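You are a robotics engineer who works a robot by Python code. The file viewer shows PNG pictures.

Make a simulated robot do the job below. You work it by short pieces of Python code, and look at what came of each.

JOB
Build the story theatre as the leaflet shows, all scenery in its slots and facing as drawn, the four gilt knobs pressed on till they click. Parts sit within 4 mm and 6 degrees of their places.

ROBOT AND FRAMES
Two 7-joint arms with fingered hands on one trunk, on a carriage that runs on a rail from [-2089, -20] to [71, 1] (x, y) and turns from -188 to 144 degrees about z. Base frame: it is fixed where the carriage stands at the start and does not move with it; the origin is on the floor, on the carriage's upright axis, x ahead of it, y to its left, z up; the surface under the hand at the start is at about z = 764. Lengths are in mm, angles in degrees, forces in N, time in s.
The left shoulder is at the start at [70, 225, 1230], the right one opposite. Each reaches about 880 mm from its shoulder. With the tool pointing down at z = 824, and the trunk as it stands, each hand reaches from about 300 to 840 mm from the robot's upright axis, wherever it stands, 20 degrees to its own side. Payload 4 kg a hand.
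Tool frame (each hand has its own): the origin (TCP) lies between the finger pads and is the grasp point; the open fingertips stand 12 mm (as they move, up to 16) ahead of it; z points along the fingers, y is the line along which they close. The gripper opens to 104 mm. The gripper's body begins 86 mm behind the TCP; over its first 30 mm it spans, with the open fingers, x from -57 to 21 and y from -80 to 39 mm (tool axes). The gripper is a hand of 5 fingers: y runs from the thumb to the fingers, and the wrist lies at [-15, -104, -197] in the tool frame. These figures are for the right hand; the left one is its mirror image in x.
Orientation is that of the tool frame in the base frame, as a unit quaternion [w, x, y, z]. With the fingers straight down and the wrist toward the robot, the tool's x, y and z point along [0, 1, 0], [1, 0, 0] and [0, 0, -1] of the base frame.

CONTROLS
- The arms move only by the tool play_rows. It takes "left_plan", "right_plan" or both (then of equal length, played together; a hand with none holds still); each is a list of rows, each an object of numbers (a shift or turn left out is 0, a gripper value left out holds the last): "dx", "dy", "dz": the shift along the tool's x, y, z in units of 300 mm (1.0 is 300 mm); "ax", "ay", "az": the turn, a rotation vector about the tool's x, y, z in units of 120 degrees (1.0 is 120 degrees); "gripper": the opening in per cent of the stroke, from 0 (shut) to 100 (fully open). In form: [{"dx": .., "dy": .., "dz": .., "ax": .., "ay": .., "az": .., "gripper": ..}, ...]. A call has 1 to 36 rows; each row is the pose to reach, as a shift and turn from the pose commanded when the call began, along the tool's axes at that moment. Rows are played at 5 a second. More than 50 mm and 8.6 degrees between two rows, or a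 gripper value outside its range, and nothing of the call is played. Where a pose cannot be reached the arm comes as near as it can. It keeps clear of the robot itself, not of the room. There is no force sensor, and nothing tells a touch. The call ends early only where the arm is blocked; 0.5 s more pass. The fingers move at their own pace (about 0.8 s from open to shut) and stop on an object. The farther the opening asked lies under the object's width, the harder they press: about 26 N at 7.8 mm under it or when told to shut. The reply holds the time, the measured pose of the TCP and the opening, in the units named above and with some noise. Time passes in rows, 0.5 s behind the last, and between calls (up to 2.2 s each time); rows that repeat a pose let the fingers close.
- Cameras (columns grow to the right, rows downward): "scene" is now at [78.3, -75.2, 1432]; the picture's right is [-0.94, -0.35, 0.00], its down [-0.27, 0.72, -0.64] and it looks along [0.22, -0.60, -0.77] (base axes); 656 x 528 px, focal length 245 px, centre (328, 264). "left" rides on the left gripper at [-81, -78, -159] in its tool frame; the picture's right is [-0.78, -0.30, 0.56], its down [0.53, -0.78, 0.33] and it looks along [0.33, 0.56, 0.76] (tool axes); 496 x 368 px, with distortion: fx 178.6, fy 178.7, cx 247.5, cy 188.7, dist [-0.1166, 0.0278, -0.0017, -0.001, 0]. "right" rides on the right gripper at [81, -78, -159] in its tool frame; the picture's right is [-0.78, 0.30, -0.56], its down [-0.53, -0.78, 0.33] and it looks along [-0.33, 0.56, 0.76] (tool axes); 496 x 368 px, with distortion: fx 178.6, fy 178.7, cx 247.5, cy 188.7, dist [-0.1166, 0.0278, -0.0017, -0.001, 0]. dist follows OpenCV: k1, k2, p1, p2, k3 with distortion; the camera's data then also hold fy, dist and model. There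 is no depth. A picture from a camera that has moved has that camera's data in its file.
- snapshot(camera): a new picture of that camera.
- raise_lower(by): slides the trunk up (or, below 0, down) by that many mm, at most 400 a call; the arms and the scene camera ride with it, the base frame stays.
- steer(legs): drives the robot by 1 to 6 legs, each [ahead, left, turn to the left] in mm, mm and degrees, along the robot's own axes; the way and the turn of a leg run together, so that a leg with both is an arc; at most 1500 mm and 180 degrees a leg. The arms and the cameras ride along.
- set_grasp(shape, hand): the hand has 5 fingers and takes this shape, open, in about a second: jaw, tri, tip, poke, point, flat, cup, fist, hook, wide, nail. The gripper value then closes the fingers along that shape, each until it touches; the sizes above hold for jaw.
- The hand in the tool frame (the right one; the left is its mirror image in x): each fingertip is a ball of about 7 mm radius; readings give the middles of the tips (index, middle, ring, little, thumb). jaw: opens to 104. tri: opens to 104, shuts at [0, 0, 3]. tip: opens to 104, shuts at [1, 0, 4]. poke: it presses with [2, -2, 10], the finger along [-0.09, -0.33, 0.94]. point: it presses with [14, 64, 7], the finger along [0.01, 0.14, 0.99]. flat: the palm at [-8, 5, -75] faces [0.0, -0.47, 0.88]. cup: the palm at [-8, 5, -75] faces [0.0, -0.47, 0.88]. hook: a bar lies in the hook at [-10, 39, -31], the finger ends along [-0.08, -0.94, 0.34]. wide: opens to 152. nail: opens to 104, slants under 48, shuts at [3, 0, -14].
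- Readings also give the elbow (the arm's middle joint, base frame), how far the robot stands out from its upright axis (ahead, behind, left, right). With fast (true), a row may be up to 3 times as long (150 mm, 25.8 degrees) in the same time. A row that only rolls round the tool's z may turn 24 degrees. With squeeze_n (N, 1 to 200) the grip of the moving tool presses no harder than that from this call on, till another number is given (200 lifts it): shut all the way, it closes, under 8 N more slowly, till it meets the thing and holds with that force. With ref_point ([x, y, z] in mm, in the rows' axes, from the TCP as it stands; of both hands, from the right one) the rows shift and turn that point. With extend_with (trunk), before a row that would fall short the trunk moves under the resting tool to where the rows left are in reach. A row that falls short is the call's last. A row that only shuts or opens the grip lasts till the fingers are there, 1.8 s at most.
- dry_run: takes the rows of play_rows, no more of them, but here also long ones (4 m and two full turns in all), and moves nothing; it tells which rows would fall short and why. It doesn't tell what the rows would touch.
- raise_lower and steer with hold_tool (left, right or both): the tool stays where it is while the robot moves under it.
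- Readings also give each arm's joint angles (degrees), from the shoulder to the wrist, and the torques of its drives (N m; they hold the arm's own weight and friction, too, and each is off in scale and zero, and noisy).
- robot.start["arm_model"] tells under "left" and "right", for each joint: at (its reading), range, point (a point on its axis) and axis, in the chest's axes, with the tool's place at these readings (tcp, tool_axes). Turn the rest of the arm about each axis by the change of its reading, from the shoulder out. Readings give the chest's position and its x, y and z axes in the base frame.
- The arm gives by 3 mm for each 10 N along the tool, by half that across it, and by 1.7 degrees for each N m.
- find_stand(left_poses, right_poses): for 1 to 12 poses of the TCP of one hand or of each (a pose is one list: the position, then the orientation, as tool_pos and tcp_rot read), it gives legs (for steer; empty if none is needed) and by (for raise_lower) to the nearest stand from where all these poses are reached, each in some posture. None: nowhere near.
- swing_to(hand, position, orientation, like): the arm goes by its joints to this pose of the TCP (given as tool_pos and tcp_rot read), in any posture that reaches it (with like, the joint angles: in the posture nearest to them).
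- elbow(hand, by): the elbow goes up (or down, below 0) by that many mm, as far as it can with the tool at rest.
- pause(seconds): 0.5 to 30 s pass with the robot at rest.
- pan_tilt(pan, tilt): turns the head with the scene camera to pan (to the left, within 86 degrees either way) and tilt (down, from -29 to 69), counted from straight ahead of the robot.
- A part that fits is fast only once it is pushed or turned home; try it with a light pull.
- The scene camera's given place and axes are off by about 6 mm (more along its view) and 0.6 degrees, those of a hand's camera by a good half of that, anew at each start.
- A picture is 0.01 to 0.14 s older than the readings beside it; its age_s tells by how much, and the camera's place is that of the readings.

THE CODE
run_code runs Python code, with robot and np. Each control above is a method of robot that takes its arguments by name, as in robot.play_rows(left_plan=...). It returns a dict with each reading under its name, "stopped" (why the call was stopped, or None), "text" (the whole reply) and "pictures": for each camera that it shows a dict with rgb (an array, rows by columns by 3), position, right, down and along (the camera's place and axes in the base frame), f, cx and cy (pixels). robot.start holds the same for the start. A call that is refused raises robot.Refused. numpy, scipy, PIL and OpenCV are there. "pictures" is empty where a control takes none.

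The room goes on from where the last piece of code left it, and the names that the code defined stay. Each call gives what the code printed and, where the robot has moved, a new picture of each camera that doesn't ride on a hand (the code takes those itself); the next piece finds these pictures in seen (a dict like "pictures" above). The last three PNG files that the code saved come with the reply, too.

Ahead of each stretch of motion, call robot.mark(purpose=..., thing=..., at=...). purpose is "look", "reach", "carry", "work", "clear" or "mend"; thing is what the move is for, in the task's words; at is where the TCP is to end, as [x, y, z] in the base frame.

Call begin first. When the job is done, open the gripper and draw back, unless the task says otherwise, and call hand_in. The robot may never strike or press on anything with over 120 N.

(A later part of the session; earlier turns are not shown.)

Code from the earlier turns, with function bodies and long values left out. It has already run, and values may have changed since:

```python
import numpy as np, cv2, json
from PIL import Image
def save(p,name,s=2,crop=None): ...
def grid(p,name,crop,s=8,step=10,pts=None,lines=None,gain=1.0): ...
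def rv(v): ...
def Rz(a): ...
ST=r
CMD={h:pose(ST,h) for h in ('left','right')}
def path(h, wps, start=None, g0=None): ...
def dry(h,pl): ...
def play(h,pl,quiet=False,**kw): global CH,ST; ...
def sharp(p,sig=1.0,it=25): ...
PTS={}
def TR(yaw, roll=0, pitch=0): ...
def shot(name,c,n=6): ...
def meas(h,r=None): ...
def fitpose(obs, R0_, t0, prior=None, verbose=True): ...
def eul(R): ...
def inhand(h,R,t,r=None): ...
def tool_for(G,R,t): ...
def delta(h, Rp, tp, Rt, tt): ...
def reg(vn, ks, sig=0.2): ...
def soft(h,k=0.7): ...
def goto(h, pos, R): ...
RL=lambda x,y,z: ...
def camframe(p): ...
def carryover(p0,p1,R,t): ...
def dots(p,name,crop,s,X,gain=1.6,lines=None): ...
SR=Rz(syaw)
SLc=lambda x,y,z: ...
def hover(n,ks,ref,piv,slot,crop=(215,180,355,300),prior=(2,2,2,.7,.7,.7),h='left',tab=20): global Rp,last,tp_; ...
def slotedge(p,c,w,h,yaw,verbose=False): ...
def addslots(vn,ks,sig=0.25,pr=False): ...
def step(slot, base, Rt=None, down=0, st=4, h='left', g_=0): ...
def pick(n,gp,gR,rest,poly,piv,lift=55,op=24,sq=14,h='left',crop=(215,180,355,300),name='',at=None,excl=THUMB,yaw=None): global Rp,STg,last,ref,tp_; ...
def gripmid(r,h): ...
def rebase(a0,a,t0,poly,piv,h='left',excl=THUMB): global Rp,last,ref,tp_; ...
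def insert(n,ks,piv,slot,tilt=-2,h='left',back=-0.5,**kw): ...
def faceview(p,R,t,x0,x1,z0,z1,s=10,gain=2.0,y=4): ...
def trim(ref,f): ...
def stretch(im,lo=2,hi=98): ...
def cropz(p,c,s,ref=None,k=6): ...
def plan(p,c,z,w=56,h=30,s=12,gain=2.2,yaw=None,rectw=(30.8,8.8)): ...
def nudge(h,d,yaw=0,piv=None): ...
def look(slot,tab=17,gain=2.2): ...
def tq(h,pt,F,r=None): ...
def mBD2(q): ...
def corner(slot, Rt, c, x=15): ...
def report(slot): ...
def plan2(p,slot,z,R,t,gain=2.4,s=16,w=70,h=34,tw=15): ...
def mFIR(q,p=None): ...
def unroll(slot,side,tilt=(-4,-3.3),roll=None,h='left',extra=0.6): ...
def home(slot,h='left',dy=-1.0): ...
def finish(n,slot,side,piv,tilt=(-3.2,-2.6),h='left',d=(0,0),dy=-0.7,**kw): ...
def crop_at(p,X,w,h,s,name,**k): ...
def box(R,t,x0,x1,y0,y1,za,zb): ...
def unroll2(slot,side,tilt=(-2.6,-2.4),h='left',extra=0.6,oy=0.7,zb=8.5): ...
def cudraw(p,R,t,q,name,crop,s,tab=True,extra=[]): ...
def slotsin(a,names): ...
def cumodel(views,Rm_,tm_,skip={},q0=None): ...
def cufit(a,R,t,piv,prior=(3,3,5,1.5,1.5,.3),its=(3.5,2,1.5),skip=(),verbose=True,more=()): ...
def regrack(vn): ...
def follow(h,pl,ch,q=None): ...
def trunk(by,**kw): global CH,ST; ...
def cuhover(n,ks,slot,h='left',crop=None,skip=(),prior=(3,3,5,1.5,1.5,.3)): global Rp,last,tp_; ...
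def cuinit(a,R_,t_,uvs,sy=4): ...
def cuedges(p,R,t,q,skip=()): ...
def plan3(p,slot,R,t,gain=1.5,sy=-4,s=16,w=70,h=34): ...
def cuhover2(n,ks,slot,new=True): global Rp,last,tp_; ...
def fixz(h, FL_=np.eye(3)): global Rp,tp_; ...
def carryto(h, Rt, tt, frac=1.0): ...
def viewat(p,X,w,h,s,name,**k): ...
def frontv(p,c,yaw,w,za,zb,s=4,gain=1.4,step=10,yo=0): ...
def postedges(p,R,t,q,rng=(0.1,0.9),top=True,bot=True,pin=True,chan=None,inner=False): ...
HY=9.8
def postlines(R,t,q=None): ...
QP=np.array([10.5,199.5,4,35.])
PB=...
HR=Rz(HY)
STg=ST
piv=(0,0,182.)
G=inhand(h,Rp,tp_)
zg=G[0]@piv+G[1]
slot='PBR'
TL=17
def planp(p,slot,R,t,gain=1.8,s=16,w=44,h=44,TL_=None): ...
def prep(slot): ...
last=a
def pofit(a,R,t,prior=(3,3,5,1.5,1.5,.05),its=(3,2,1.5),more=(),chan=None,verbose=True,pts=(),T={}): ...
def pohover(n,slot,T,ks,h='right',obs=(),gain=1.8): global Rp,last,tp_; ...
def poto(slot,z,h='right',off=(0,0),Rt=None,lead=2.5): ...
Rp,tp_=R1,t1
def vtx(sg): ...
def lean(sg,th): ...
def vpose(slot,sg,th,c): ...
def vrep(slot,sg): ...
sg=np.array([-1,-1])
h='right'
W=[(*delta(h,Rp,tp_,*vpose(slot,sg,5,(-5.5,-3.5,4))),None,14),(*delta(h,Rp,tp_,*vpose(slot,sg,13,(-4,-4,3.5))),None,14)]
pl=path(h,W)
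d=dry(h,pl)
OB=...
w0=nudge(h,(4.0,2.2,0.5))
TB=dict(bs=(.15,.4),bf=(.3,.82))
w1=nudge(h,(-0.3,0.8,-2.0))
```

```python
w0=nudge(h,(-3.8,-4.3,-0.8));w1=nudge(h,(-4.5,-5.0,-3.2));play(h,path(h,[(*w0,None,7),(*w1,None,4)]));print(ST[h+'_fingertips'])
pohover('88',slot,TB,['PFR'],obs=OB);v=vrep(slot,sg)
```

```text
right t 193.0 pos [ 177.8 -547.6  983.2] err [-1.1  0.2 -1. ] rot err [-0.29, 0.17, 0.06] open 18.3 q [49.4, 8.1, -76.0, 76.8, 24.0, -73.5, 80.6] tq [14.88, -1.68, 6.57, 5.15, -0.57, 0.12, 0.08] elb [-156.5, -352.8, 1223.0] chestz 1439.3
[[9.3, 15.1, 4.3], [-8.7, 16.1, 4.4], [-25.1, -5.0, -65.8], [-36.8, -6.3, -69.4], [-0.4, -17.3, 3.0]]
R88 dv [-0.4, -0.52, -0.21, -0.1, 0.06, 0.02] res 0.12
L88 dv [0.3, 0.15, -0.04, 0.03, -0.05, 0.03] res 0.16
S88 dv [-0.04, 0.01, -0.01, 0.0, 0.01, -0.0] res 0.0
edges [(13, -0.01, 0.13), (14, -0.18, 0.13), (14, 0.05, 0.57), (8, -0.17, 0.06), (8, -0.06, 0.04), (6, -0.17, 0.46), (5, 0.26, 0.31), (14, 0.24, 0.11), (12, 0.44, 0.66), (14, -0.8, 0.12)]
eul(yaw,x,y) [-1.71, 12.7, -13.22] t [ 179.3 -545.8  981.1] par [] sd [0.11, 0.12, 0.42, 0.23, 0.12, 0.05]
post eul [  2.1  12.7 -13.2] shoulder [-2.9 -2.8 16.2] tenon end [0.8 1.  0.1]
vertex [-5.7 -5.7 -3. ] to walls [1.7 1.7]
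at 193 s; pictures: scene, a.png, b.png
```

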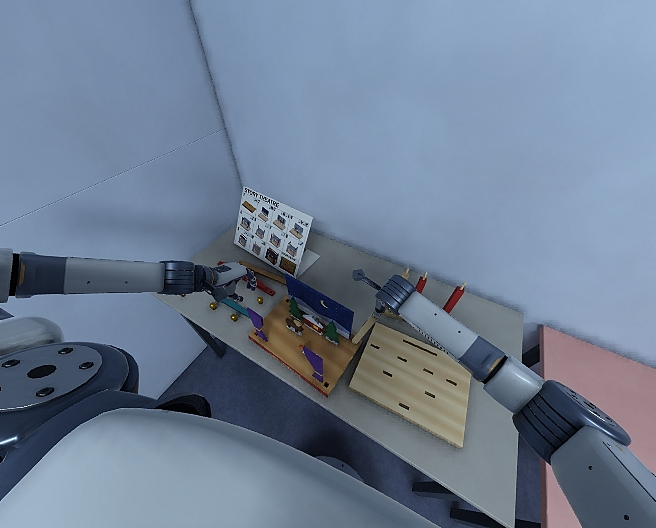

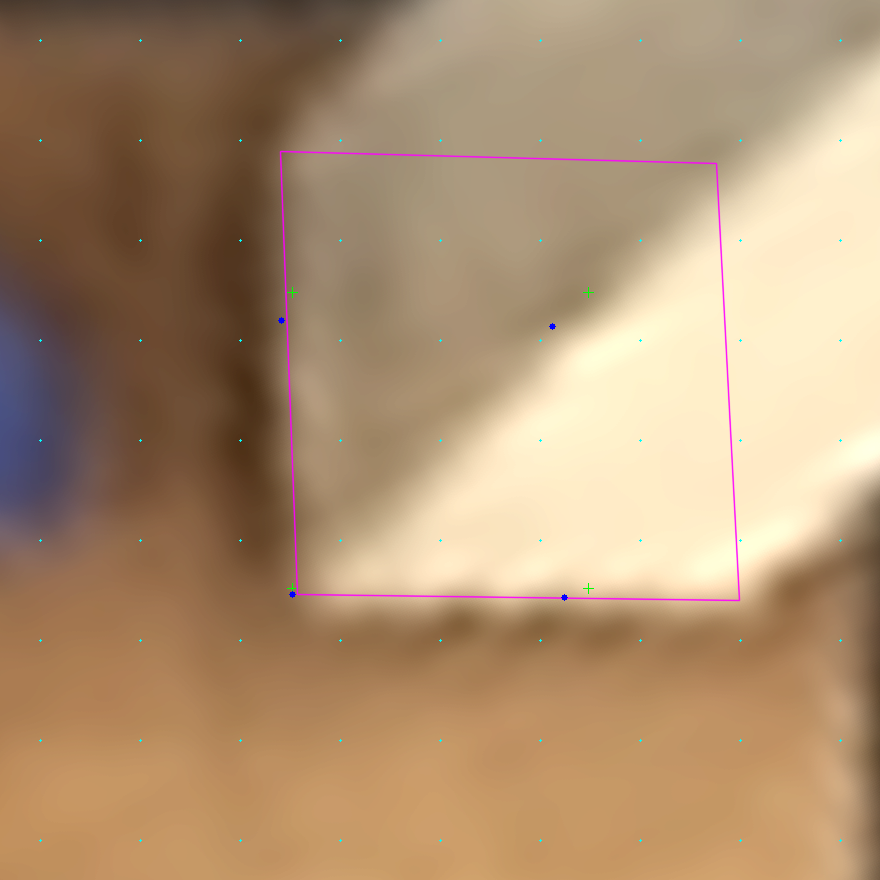

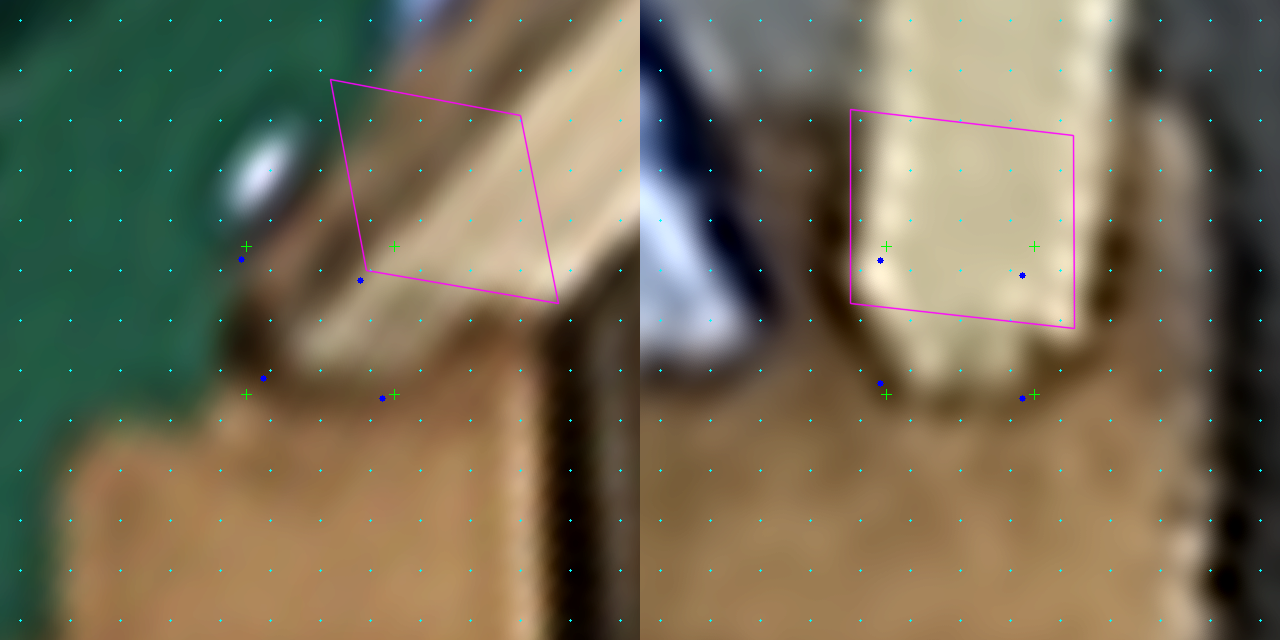

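```python
W=[(*delta(h,Rp,tp_,*vpose(slot,sg,9.5,(-6.6,-6.6,-3.8))),None,20),(*delta(h,Rp,tp_,*vpose(slot,sg,6,(-7.4,-7.4,-5))),None,20),(*delta(h,Rp,tp_,*vpose(slot,sg,3,(-8,-8,-7.5))),None,20)]
play(h,path(h,W));print(ST[h+'_fingertips'])
TB=dict(back=(.8,.86),bs=None,bf=(.3,.82))
pohover('89',slot,TB,['PFR'],obs=OB);v=vrep(slot,sg)
```

```text
right t 194.1 pos [ 212.2 -516.9  986.9] err [-0.8  0.8 -0.4] rot err [-0.14, 0.25, -0.24] open 18.7 q [50.1, -1.5, -84.4, 74.4, 12.4, -85.5, 88.0] tq [14.73, -3.64, 6.8, 4.85, -0.73, -0.01, 0.0] elb [-96.5, -347.5, 1223.6] chestz 1440.4
[[9.3, 15.1, 4.3], [-8.7, 16.1, 4.4], [-25.1, -5.0, -65.8], [-36.8, -6.3, -69.4], [-0.4, -17.3, 3.0]]
R89 dv [-0.15, -0.41, -0.1, -0.06, 0.02, 0.02] res 0.07
L89 dv [0.32, 0.12, -0.02, 0.02, -0.05, 0.03] res 0.16
S89 dv [-0.01, 0.01, -0.0, 0.0, 0.0, -0.0] res 0.0
edges [(14, -0.07, 0.04), (14, -0.18, 0.11), (12, 0.01, 0.42), (8, -0.03, 0.05), (6, 0.02, 0.36), (4, -0.18, 0.24), (14, 0.3, 0.24), (10, 0.34, 0.59), (14, -0.0, 0.08)]
eul(yaw,x,y) [-4.54, 3.41, -3.71] t [ 212.8 -515.6  984.2] par [] sd [0.07, 0.11, 0.43, 0.18, 0.13, 0.05]
post eul [-0.7  3.4 -3.7] shoulder [ 0.2 -0.3 10.9] tenon end [ 1.3  0.7 -6. ]
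vertex [-5.7 -6.1 -6.9] to walls [1.7 1.3]
at 194 s; pictures: scene, a.png, b.png
```

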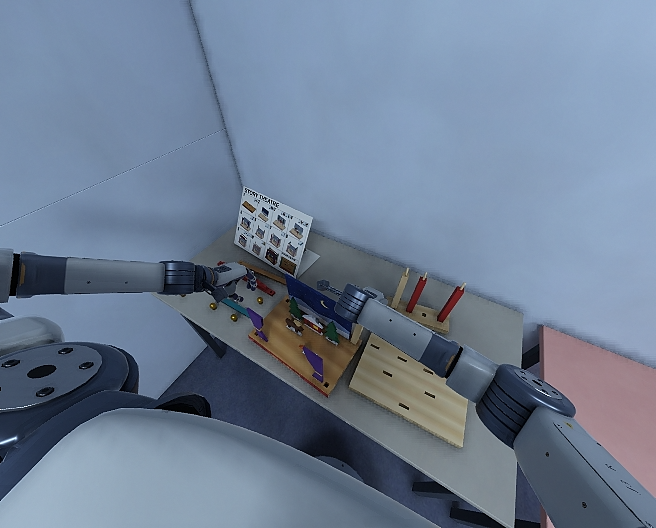

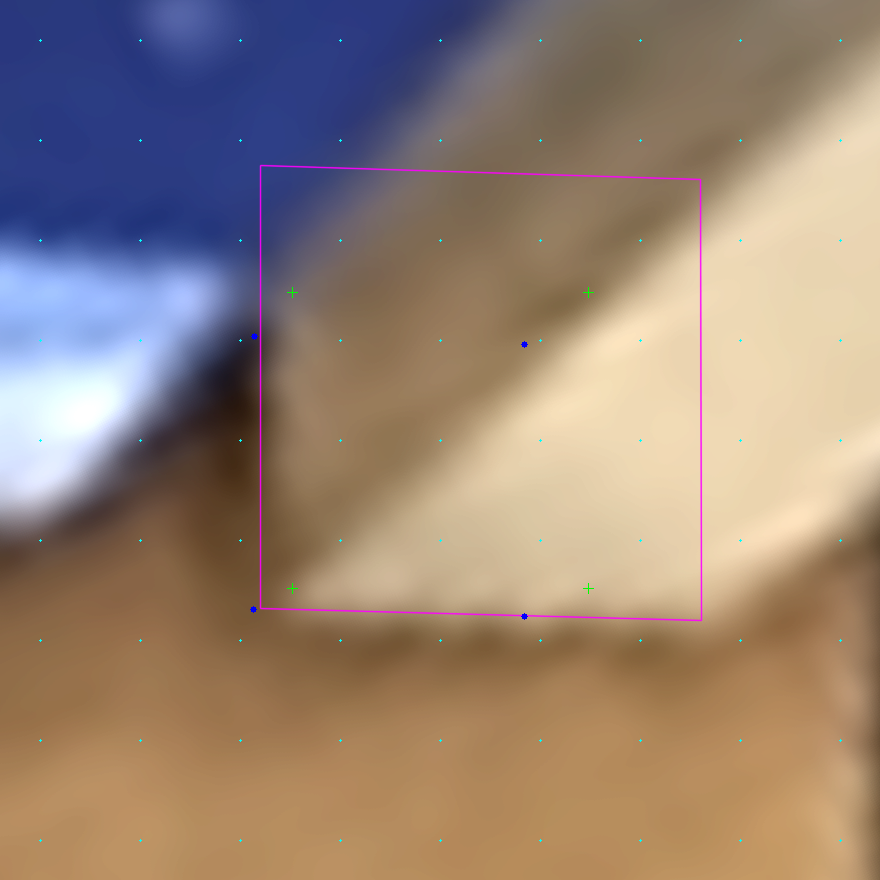

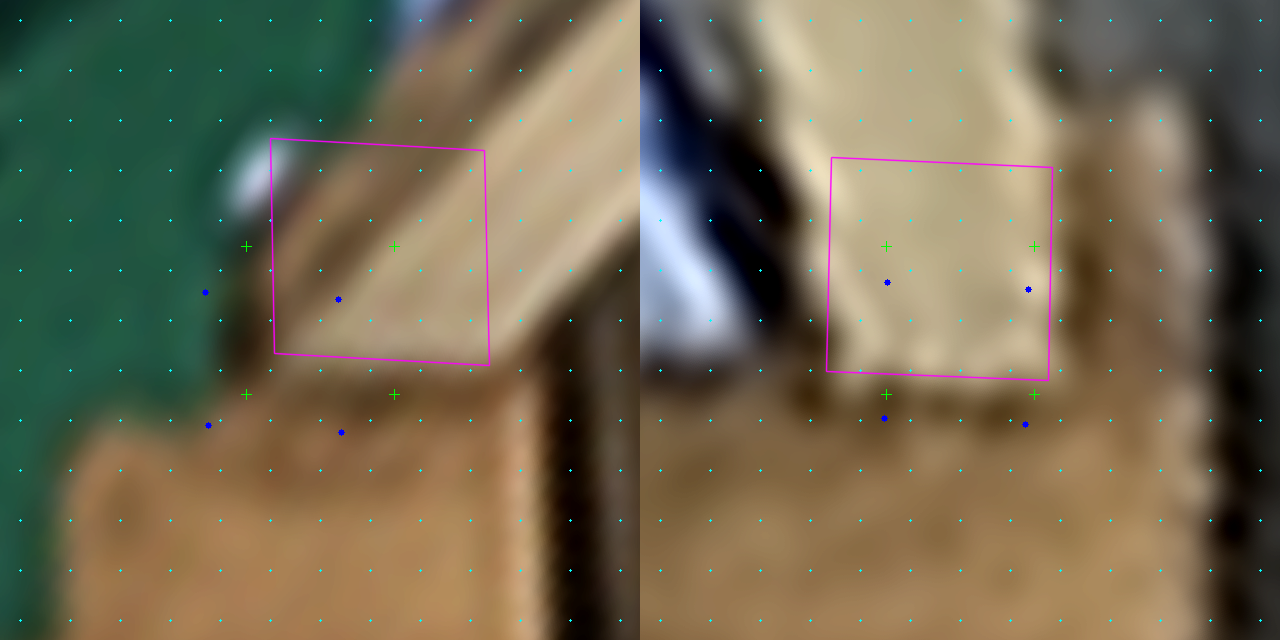

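```python
W=[(*carryto(h,lean(sg,1.2),PTS[slot]+[0,0,7.5],0.8),None,8),(*carryto(h,SR,PTS[slot]+[0,0,3],0.7),None,8),(*carryto(h,SR,PTS[slot]+[0,0,-4.5],0.7),None,4)]
play(h,path(h,W));print(ST[h+'_fingertips'])
pohover('90',slot,TB,['PFR'],obs=OB)
```

```text
right t 195.7 pos [ 225.1 -507.6  974.9] err [-0.5 -0.1  2.2] rot err [-0.15, -0.14, -0.2] open 18.0 q [49.0, -5.0, -86.8, 70.6, 9.2, -86.0, 89.0] tq [11.36, -3.4, 4.63, 3.31, -0.26, -0.11, 0.05] elb [-77.1, -339.6, 1220.5] chestz 1440.4
[[8.7, 13.7, 4.0], [-8.8, 13.8, 3.1], [-25.1, -5.0, -65.8], [-36.8, -6.3, -69.4], [-0.2, -14.8, 1.9]]
R90 dv [-0.43, -0.34, 0.0, -0.04, 0.05, 0.03] res 0.08
L90 dv [0.25, 0.13, -0.03, 0.02, -0.04, 0.03] res 0.13
S90 dv [-0.05, -0.0, -0.01, -0.0, 0.02, -0.0] res 0.01
edges [(3, -1.26, 0.08), (14, -0.07, 0.06), (13, -0.13, 0.42), (8, 0.13, 0.03), (6, 0.54, 0.84), (6, -0.13, 0.13), (14, 0.17, 0.24), (11, 0.21, 0.47), (14, 0.22, 0.56)]
eul(yaw,x,y) [-3.7, 0.75, -0.43] t [ 223.2 -508.8  972.1] par [] sd [0.07, 0.16, 0.51, 0.35, 0.13, 0.05]
post eul [ 0.1  0.7 -0.4] shoulder [-0.3 -1.1 -1.9] tenon end [ -0.2  -0.8 -18.9]
at 196 s; pictures: scene, a.png, b.png
```

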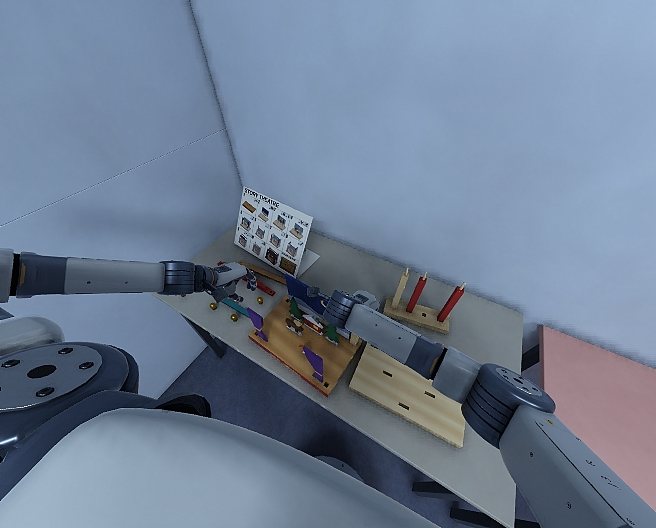

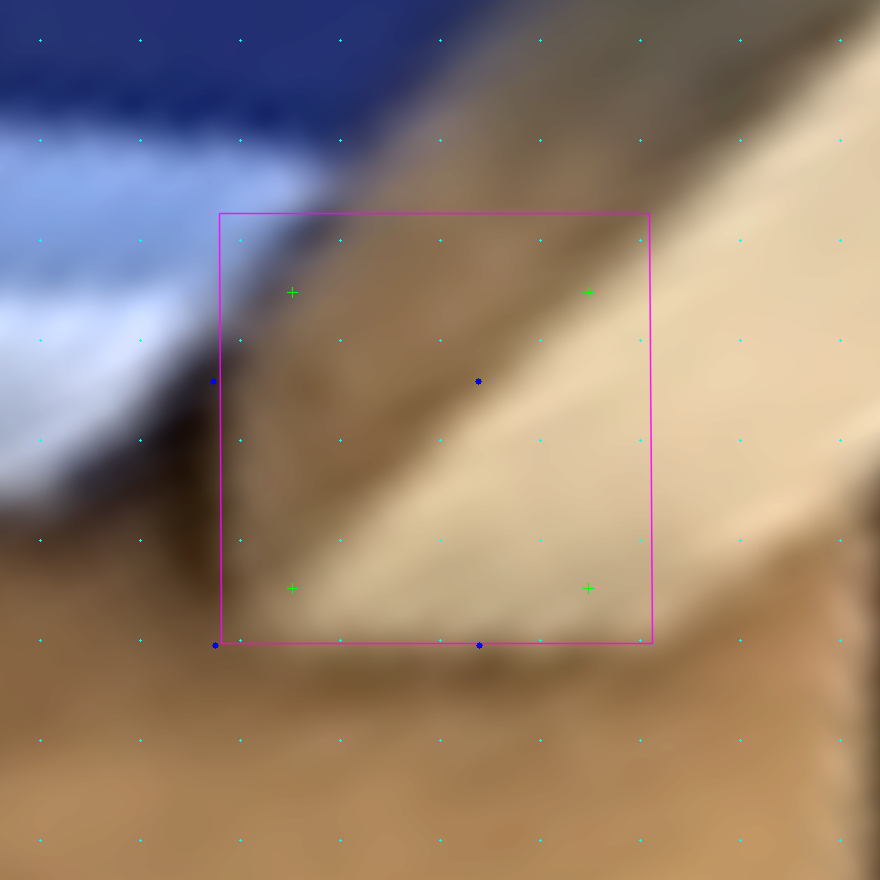

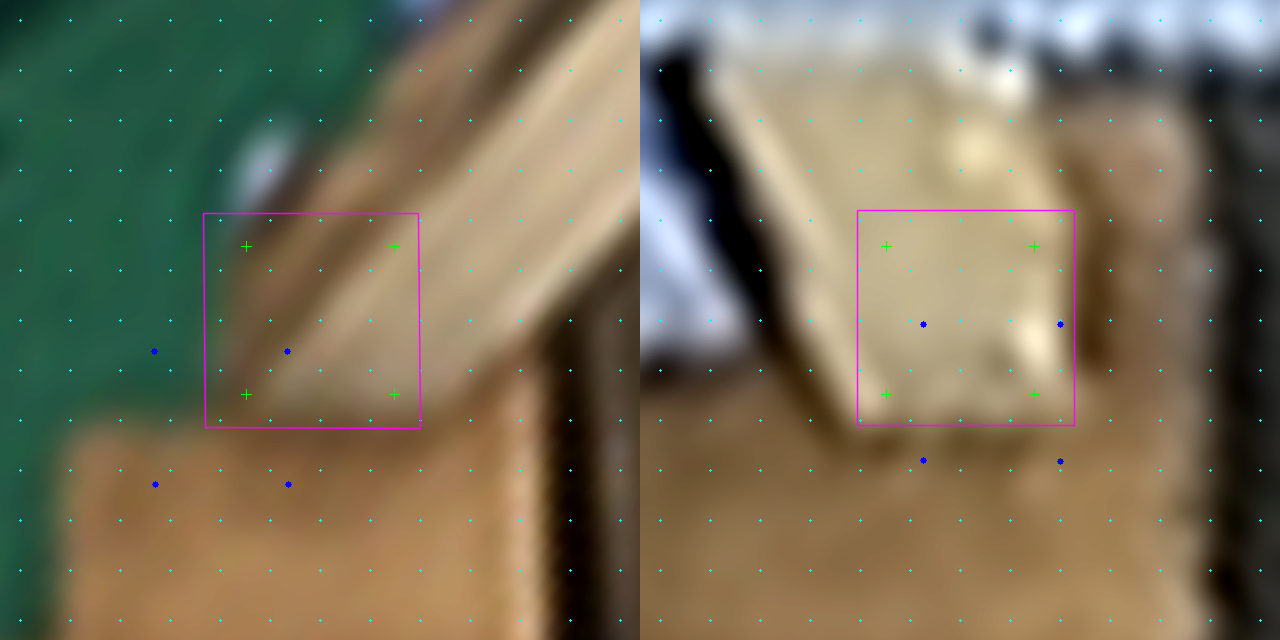

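```python
h='right';p,R=CMD[h];p=p+[0,0,4]
pl1=path(h,[(p,R,33),(p+[0,0,66],R,33,23),((120,-520,1075),TR(5,-4,4),36,45),((-110,-600,1085),TR(HY,-4,3),36,45)])
print(dry(h,pl1))
robot.mark(purpose="clear",thing="plain post",at=[float(x) for x in pl1[-1][0]])
play(h,pl1)
h='left';gR=TR(HY,-2,3);gp=PB['T1']+[0,0,185.5]+HR@[0,0.3,0];hv=gp+[0,0,66]
pl2=path(h,[((400,-520,1085),TR(8,-2,4),36,45),((200,-690,1075),gR,36,45),(hv+[4,4,12],gR,36,35),(hv,gR,36,20)])
d=dry(h,pl2);print(len(pl2),d)
if 'every row' in d:
    robot.mark(purpose="reach",thing="plain post",at=[float(x) for x in gp])
    play(h,pl2,squeeze_n=200);a=shot('L91',h,8);print(ST['left_fingertips'])
    grid(sharp(a),'a.png',(205,150,385,300),6,gain=1.5,lines=[l for k in('T1','T2','T4') for l in postlines(HR,PB[k])])
```

```text
every row is in reach
right fingertips at the last pose, as now bent (base frame): [[-99.0, -611.0, 1081.0], [-117.0, -614.0, 1083.0], [-132.0, -594.0, 1152.0], [-144.0, -594.0, 1156.0], [-113.0, -584.0, 1082.0]]
right t 198.9 pos [-110.5 -599.5 1080. ] err [-0.5  0.5 -5. ] rot err [0.01, -0.06, -0.04] open 38.8 q [61.0, 52.9, -82.3, 105.7, 31.6, -59.6, 61.6] tq [13.04, 4.25, 8.43, 3.21, -0.67, 0.15, 0.1] elb [-392.4, -308.6, 1335.2] chestz 1440.4
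14 every row is in reach
left fingertips at the last pose, as now bent (base frame): [[150.0, -753.0, 1038.0], [167.0, -750.0, 1038.0], [179.0, -716.0, 1096.0], [190.0, -713.0, 1101.0], [151.0, -708.0, 1037.0]]
left t 202.1 pos [ 156.7 -727.7 1041.9] err [2.8 2.2 2.4] rot err [-0.16, -0.03, -0.1] open 35.5 q [70.2, 6.0, -92.1, 49.6, 39.8, -51.0, 68.5] tq [17.07, -0.93, 3.66, 1.69, -0.9, 0.28, -0.01] elb [344.3, -360.8, 1324.9] chestz 1440.3
[[-7.9, 25.7, 4.7], [8.7, 25.6, 3.4], [25.0, -7.1, -56.1], [35.3, -8.3, -62.1], [-0.2, -25.7, 3.2]]
at 202 s; pictures: scene, a.png
```

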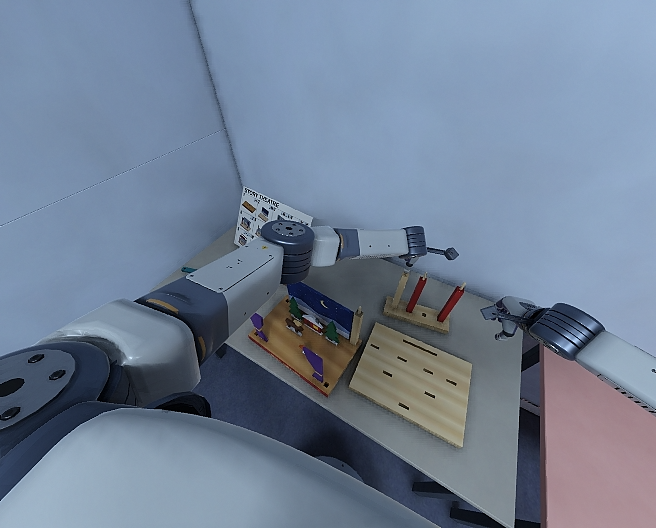

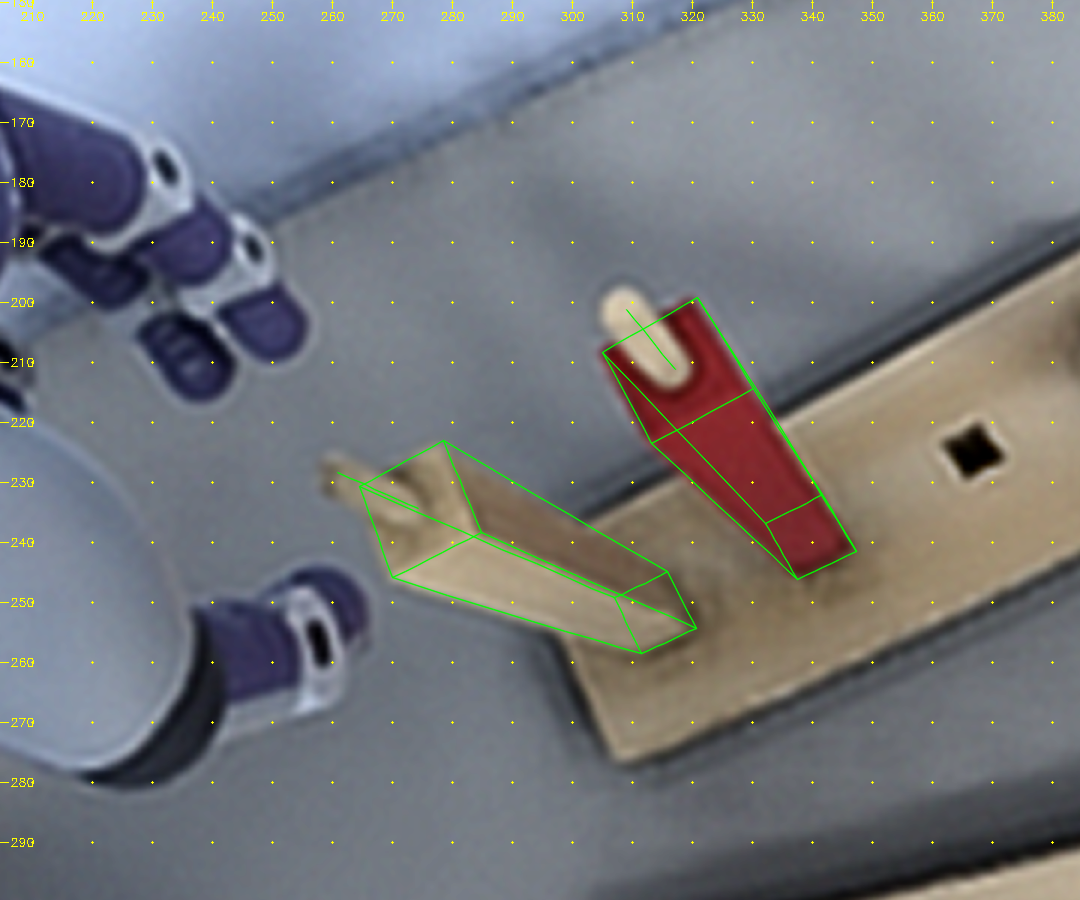

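```python
def popick(h,n,k,gp,gR,to,name,R0=None,op=15.5,lift=50,T={}):
    global Rp,tp_,last,zg,G,STg
    R0=HR if R0 is None else R0
    w=goto(h,gp+[0,0,22],gR);play(h,path(h,[(*w,34,22)]))
    w=goto(h,gp,gR);play(h,path(h,[(*w,30,11)]))
    play(h,path(h,[(None,None,op)]));print(ST[h+'_fingertips']);STg=ST
    ag=shot(h[0].upper()+n+'g',h,8);Gg=inhand(h,R0,PB[k]);zg=Gg[0]@piv+Gg[1];print('grip',zg)
    robot.mark(purpose="carry",thing=name,at=[float(x) for x in PTS[to]+[0,0,185.5]])
    p,R=CMD[h];play(h,path(h,[(p+[0,0,27],R,None,9),(p+[0,0,lift],R,None,12)]));print(ST[h+'_fingertips'])
    al=shot(h[0].upper()+n+'l',h,8);R_,t_=carryover(ag,al,R0,PB[k]);Rp,tp_=pofit(al,R_,t_,T=T);last=al;print(eul(R0.T@Rp),tp_-PB[k]);G=inhand(h,Rp,tp_)
    crop=(225,190,345,275) if h=='left' else (150,190,270,275)
    grid(sharp(al) if h=='left' else al,'a.png',crop,10,gain=1.5,lines=postlines(Rp,tp_),step=10)
popick('left','92','T1',gp,gR,'PBL','plain post')
```

```text
left t 203.2 pos [ 152.2 -730.9  993.4] err [1.  1.2 0.3] rot err [-0.09, 0.11, -0.04] open 35.0 q [65.8, 0.3, -91.9, 37.6, 38.3, -44.5, 66.8] tq [16.83, -1.41, 2.74, 1.75, -0.81, 0.2, 0.01] elb [308.6, -357.7, 1300.1] chestz 1440.3
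left t 204.2 pos [ 153.8 -730.8  973.8] err [0.9 0.3 0.6] rot err [0.19, -0.34, 0.11] open 31.5 q [64.0, -2.5, -91.6, 31.2, 38.4, -41.4, 64.7] tq [17.18, -1.62, 2.04, 1.59, -0.74, 0.23, 0.03] elb [289.8, -351.1, 1292.7] chestz 1440.3
left t 205.5 pos [ 154.  -730.8  973.8] err [1.1 0.3 0.6] rot err [0.19, -0.34, 0.11] open 17.1 q [64.0, -2.5, -91.7, 31.3, 38.4, -41.4, 64.8] tq [17.58, -1.77, 2.36, 1.63, -0.66, 0.27, 0.04] elb [289.8, -351.1, 1292.7] chestz 1440.3
[[-8.6, 14.2, 4.1], [8.7, 14.7, 4.4], [24.6, -7.7, -60.3], [36.3, -8.2, -65.8], [-0.3, -17.6, 3.4]]
grip [ 0.2 -0.8  3.8]
left t 207.2 pos [ 154.4 -731.  1022.8] err [ 1.5  0.1 -0.4] rot err [0.19, -0.34, 0.23] open 17.1 q [68.9, 3.2, -92.7, 44.2, 40.1, -48.9, 67.6] tq [17.55, -1.32, 3.46, 1.39, -0.71, 0.28, -0.03] elb [323.1, -365.2, 1314.2] chestz 1439.3
[[-8.6, 14.2, 4.1], [8.7, 14.7, 4.4], [25.2, -3.3, -64.8], [37.4, -5.3, -69.6], [-0.3, -17.6, 3.4]]
edges [(13, 0.14, 0.26), (13, -0.04, 0.06), (13, -0.18, 0.39), (8, 0.02, 0.04), (8, -0.0, 0.04), (6, 0.07, 0.86), (4, 0.11, 0.28)]
eul(yaw,x,y) [9.63, -0.36, 1.13] t [ 154.4 -729.  1020.6] par [] sd [0.06, 0.11, 0.48, 0.28, 0.13, 0.05]
[-0.2 -0.4  1.1] [-2.9 -0.6 50.7]
at 207 s; pictures: scene, a.png
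```

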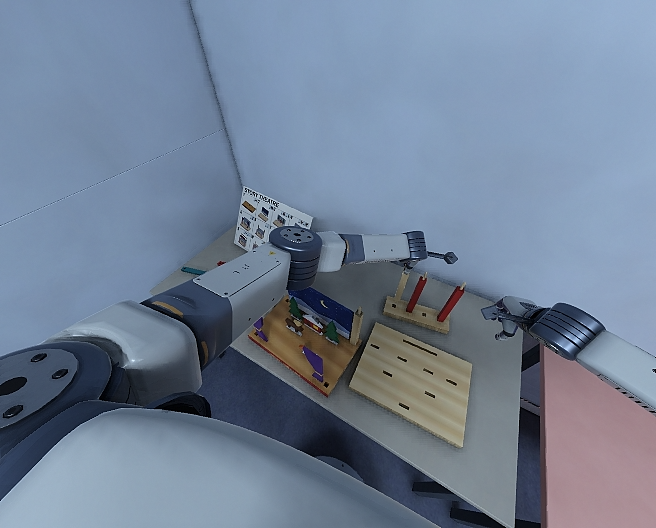

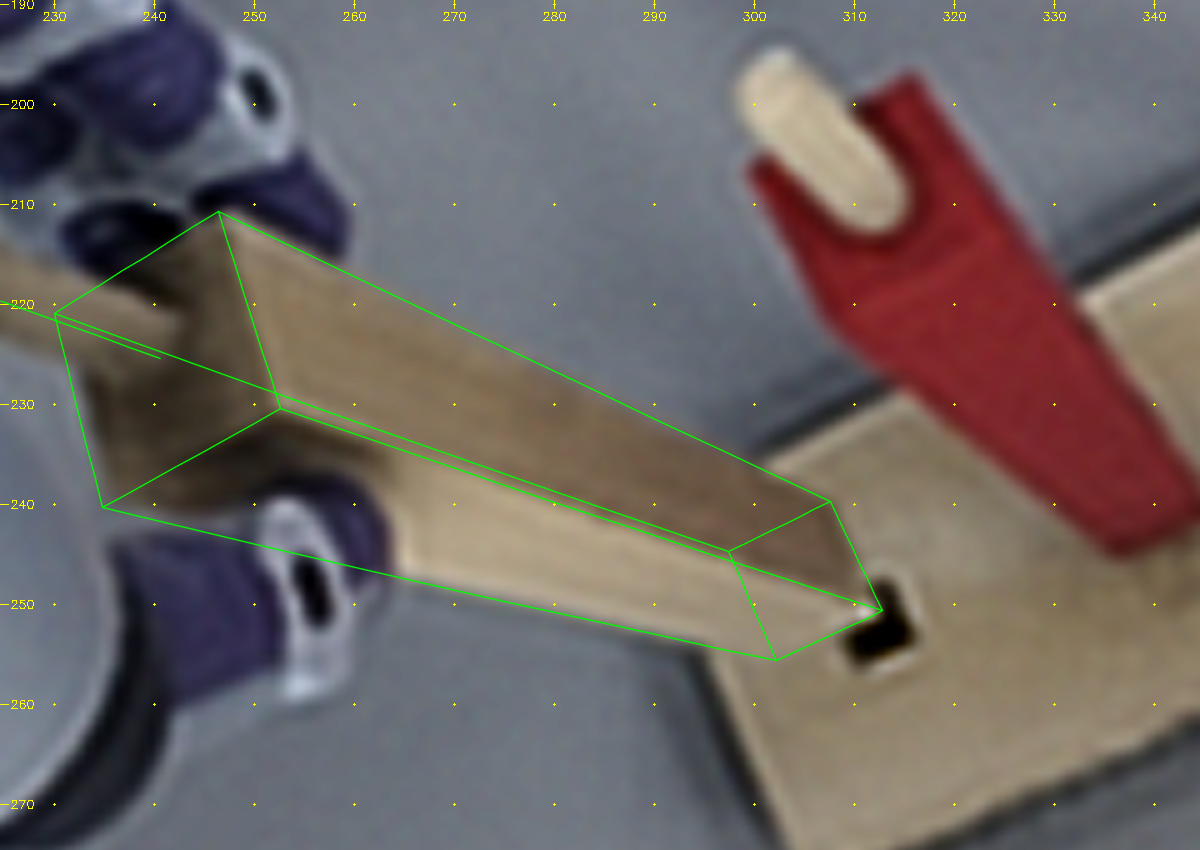

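```python
h='left';slot='PBL';sg=np.array([1,-1]);soft(h)
W=[(*tool_for(G,Rz(7),(215,-700,842)),None,35),(*tool_for(G,Rz(0)@rv([3,3,0]),(420,-625,842)),None,44),(*tool_for(G,*vpose(slot,sg,11,(8,-35,22))),None,40),(*tool_for(G,*vpose(slot,sg,13.5,(3,-4,13))),None,20),(*tool_for(G,*vpose(slot,sg,13.5,(2,-2,7))),None,8)]
pl=path(h,W);d=dry(h,pl);print(len(pl),d)
if 'every row' in d:
    play(h,pl);print(ST[h+'_fingertips'])
    a=shot('L93',h,8);save(a,'c.png',2.4);R_,t_=carryover(last,a,Rp,tp_)
    grid(sharp(a),'a.png',(225,190,345,275),10,gain=1.7,lines=postlines(R_,t_)+box(SR,PTS[slot],-7.4,7.4,-7.4,7.4,0,0)[:1],step=10)
```

```text
15 every row is in reach
left fingertips at the last pose, as now bent (base frame): [[569.0, -587.0, 988.0], [587.0, -589.0, 983.0], [620.0, -585.0, 1049.0], [632.0, -586.0, 1051.0], [581.0, -557.0, 993.0]]
left t 211.0 pos [ 581.4 -573.   993.3] err [ 1.3 -0.1  1.3] rot err [-0.01, 0.12, -0.15] open 17.5 q [59.9, 48.7, -79.4, 41.3, 112.2, -48.1, -27.1] tq [13.46, 4.16, 3.5, 0.76, 0.34, 0.34, 0.01] elb [557.4, -230.3, 1324.1] chestz 1439.5
[[-8.6, 14.1, 3.2], [8.7, 14.7, 4.4], [24.3, -6.4, -61.9], [36.9, -6.7, -68.2], [0.0, -19.0, 3.1]]
at 211 s; pictures: scene, c.png, a.png
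```

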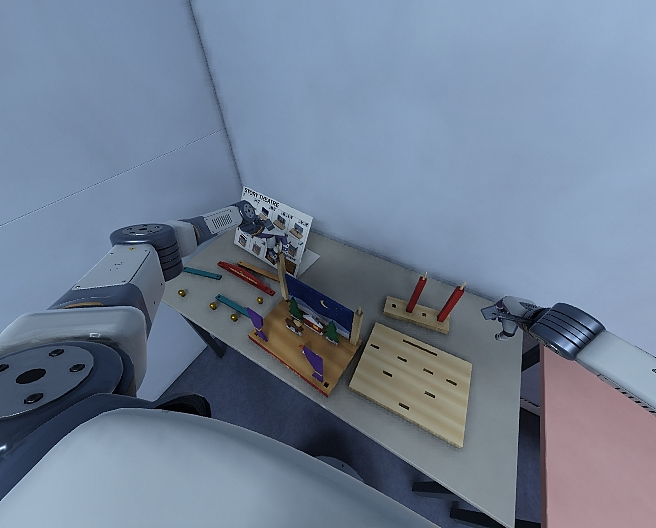

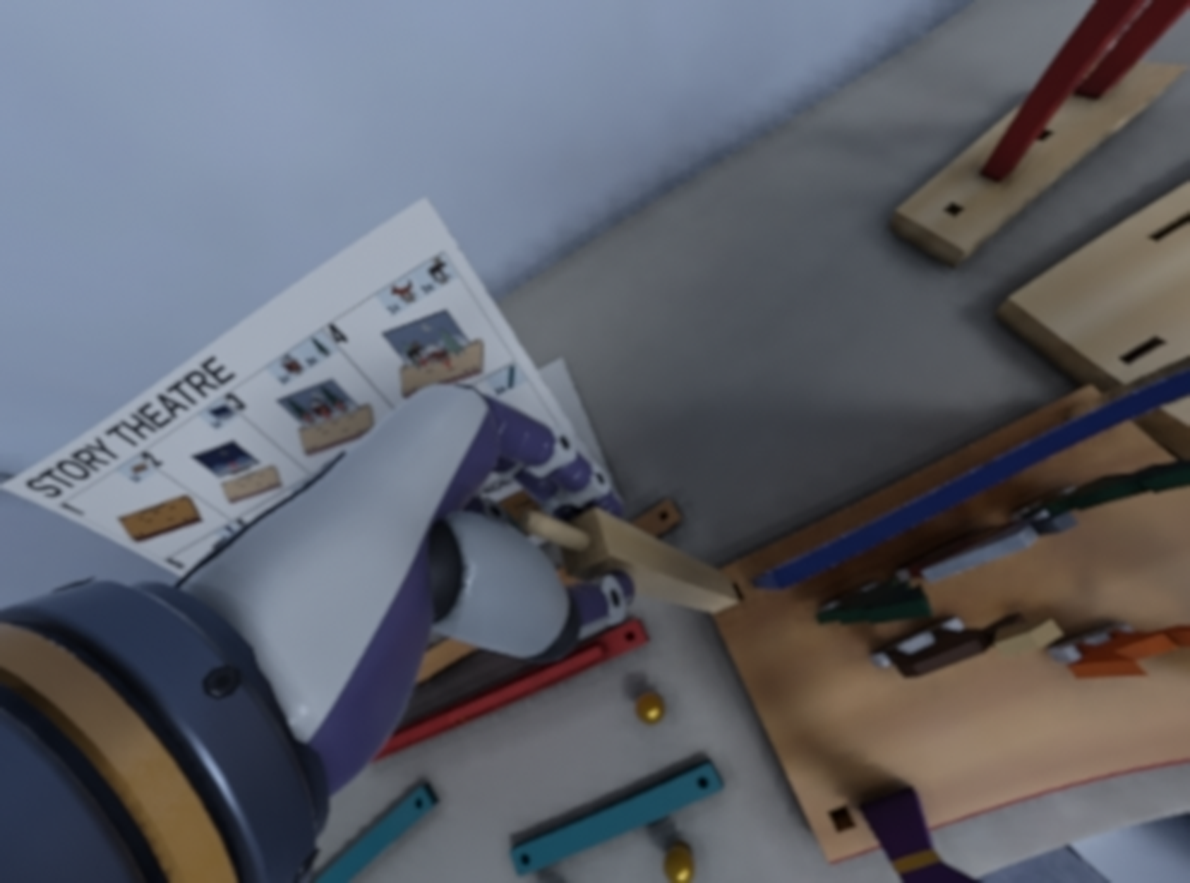

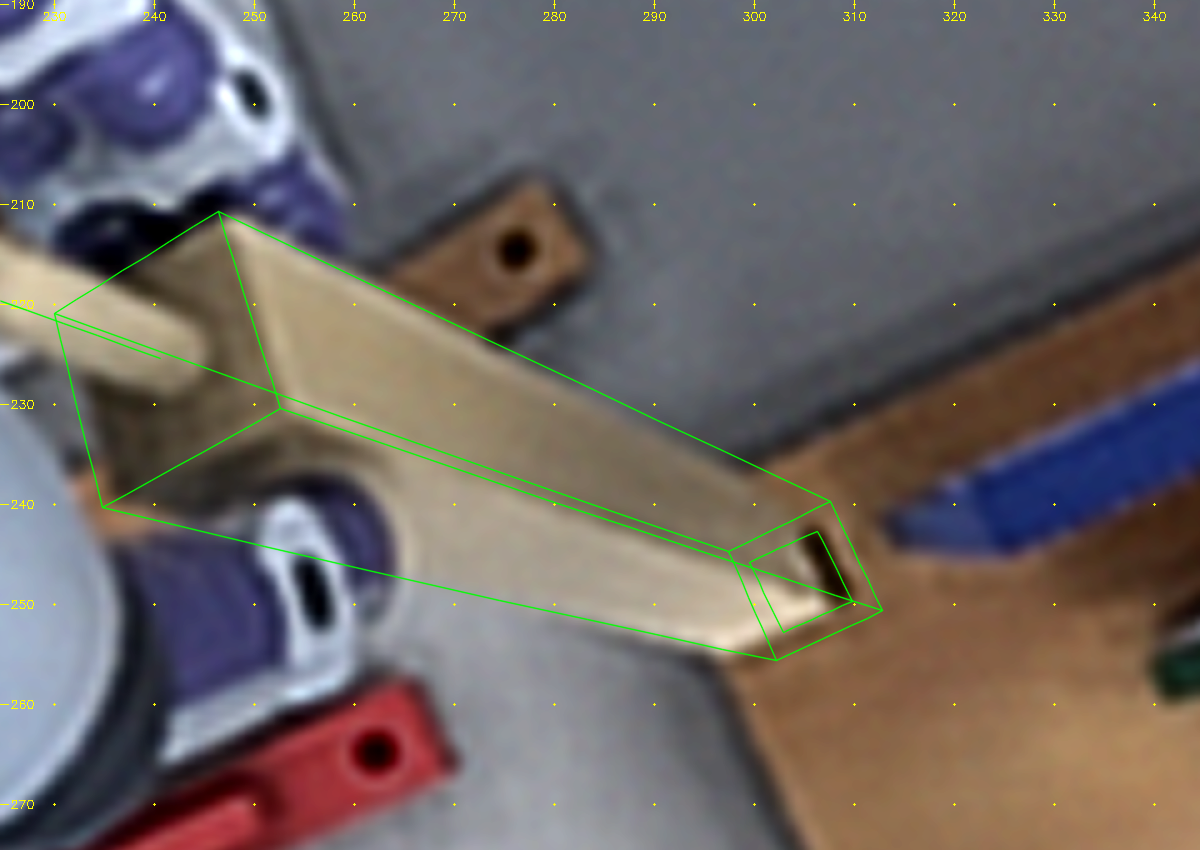

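```python
def poinit(a,R_,t_,uv):
    c=R_.T@(np.array(a['position'])-t_);X,Y=np.sign(c[0])*QP[0],np.sign(c[1])*QP[0];pv=np.array(piv,float)
    R1,c=fitpose([(a,np.array([X,Y,0])-pv,np.array(uv,float))],R_,R_@pv+t_,prior=(6,6,.1,.1,.1,.1),verbose=False);return R1,c-R1@pv
a=reg('L93',['PFL']);R_,t_=carryover(last,a,Rp,tp_);R_,t_=poinit(a,R_,t_,(307.3,250.3))
p,Rt=meas(h);t_=t_+Rt[:,2]*(zg[2]-(Rt.T@(R_@piv+t_-p))[2])
TB=dict(back=(.1,.8),bs=(.15,.5),bf=(.3,.82),far=(.06,.66))
Rp,tp_=pofit(a,R_,t_,T=TB);last=a;prep(slot);vrep(slot,sg)
Image.fromarray(planp(sharp(a),slot,Rp,tp_,s=20,gain=1.8)).save('a.png')
s=shot('S93','scene',8);r=shot('R93','right',8)
Image.fromarray(np.hstack([planp(b,slot,Rp,tp_,s=8,w=80,h=80,gain=1.8) for b in(s,r)])).save('b.png')
```

```text
L93 dv [0.44, 0.18, 0.1, 0.03, -0.07, -0.03] res 0.14
edges [(14, 0.01, 0.15), (14, 0.01, 0.2), (14, -0.04, 0.24), (8, -0.11, 0.1), (8, 0.11, 0.05), (6, -0.29, 0.44), (5, 0.23, 0.1)]
eul(yaw,x,y) [-5.97, 11.61, 10.95] t [ 580.  -570.5  989.8] par [] sd [0.1, 0.14, 0.47, 0.24, 0.13, 0.05]
post eul [-2.1 11.6 11. ] shoulder [ 8.  -4.2 22.7] tenon end [ 4.9 -0.7  6.4]
vertex [11.5 -7.6  3.7] to walls [-4.1 -0.2]
at 211 s; pictures: a.png, b.png
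```

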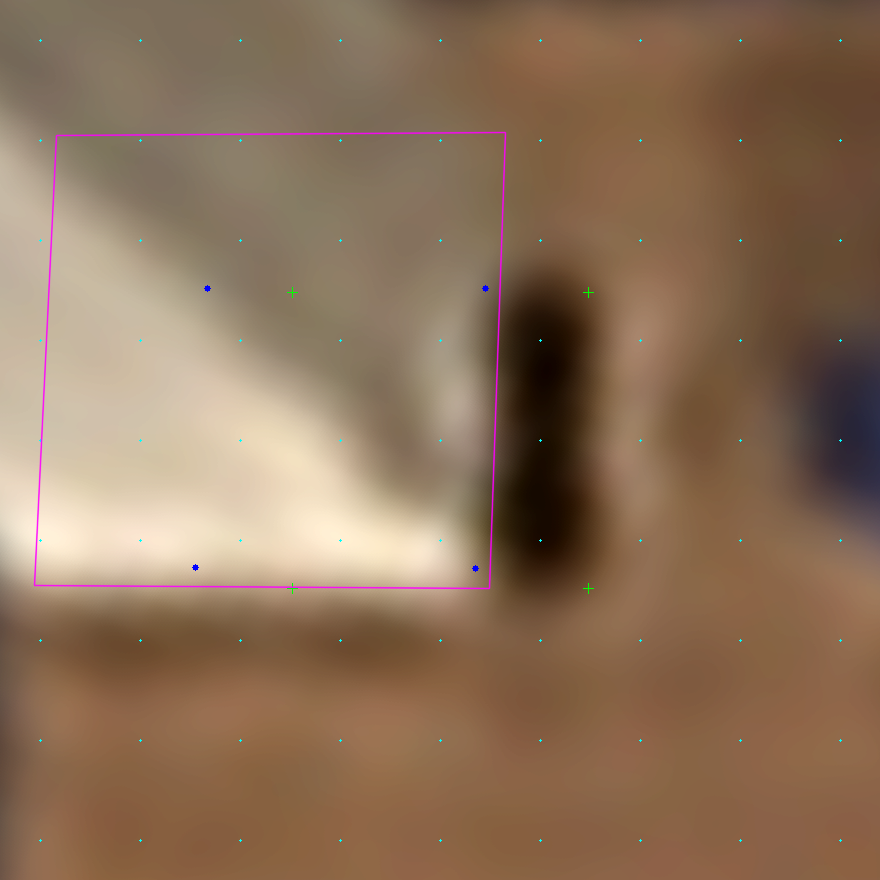

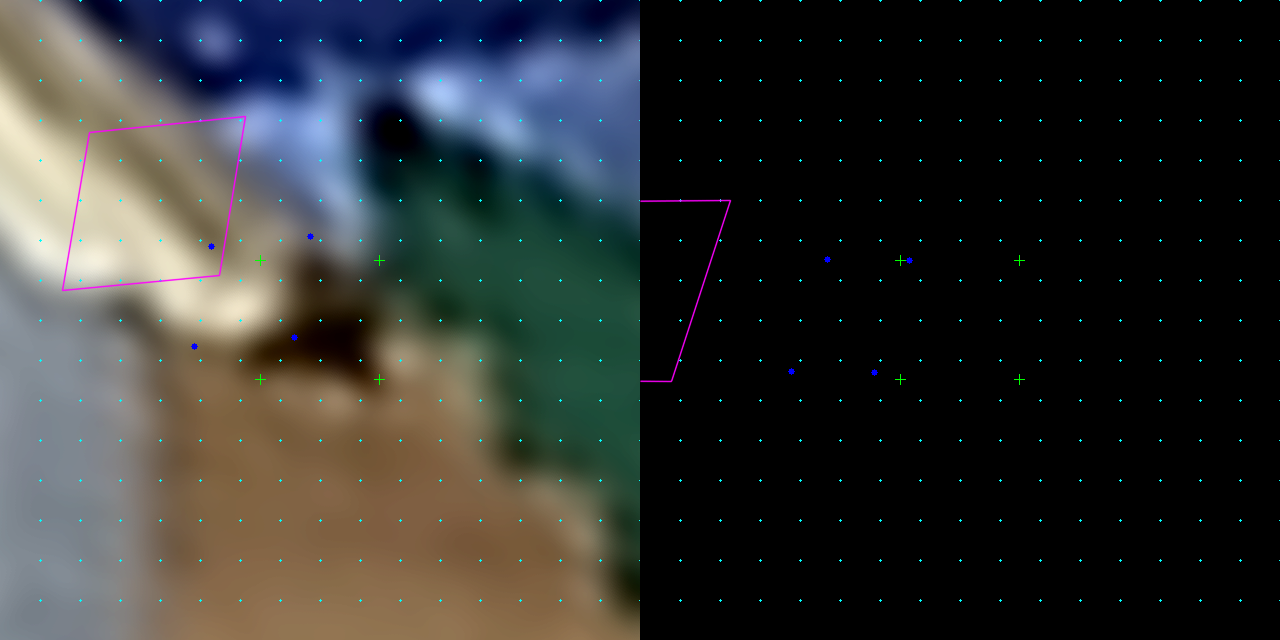

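```python
W=[(*delta(h,Rp,tp_,*vpose(slot,sg,13,(4,-4.3,2.5))),None,7),(*delta(h,Rp,tp_,*vpose(slot,sg,13,(4,-4.3,-1.6))),None,4.5)]
play(h,path(h,W));print(ST[h+'_fingertips'])
OB=[('scene',['PFR'],dict(near=(.05,.7),far=(.05,.7)))]
pohover('94',slot,TB,['PFL'],h='left',obs=OB);v=vrep(slot,sg)
```

```text
left t 212.1 pos [ 581.6 -575.2  984.1] err [ 0.8 -1.6 -0.4] rot err [0.17, 0.22, -0.33] open 16.9 q [59.6, 45.0, -77.7, 33.6, 114.5, -51.6, -30.3] tq [14.73, 4.31, 2.7, 0.81, 0.44, 0.27, 0.03] elb [543.6, -245.0, 1312.5] chestz 1439.5
[[-8.9, 13.1, 3.9], [8.9, 15.6, 4.1], [24.3, -6.4, -61.9], [37.2, -6.9, -67.5], [0.0, -19.0, 3.1]]
L94 dv [0.63, -0.3, -0.13, -0.06, -0.09, -0.04] res 0.15
S94 dv [-0.04, -0.02, -0.0, -0.01, 0.02, -0.0] res 0.02
edges [(14, -0.08, 0.07), (14, -0.02, 0.35), (14, 0.1, 0.24), (8, -0.14, 0.1), (8, 0.07, 0.04), (6, -0.1, 0.4), (5, 0.11, 0.16), (6, 0.06, 0.7), (14, 0.02, 0.29)]
eul(yaw,x,y) [-6.18, 12.19, 12.34] t [ 579.1 -571.8  981.7] par [] sd [0.11, 0.14, 0.48, 0.24, 0.1, 0.05]
post eul [-2.3 12.2 12.3] shoulder [ 3.1 -3.7 15.9] tenon end [-0.4  0.  -0.3]
vertex [ 6.2 -6.8 -3.3] to walls [1.2 0.6]
at 212 s; pictures: scene, a.png, b.png
```

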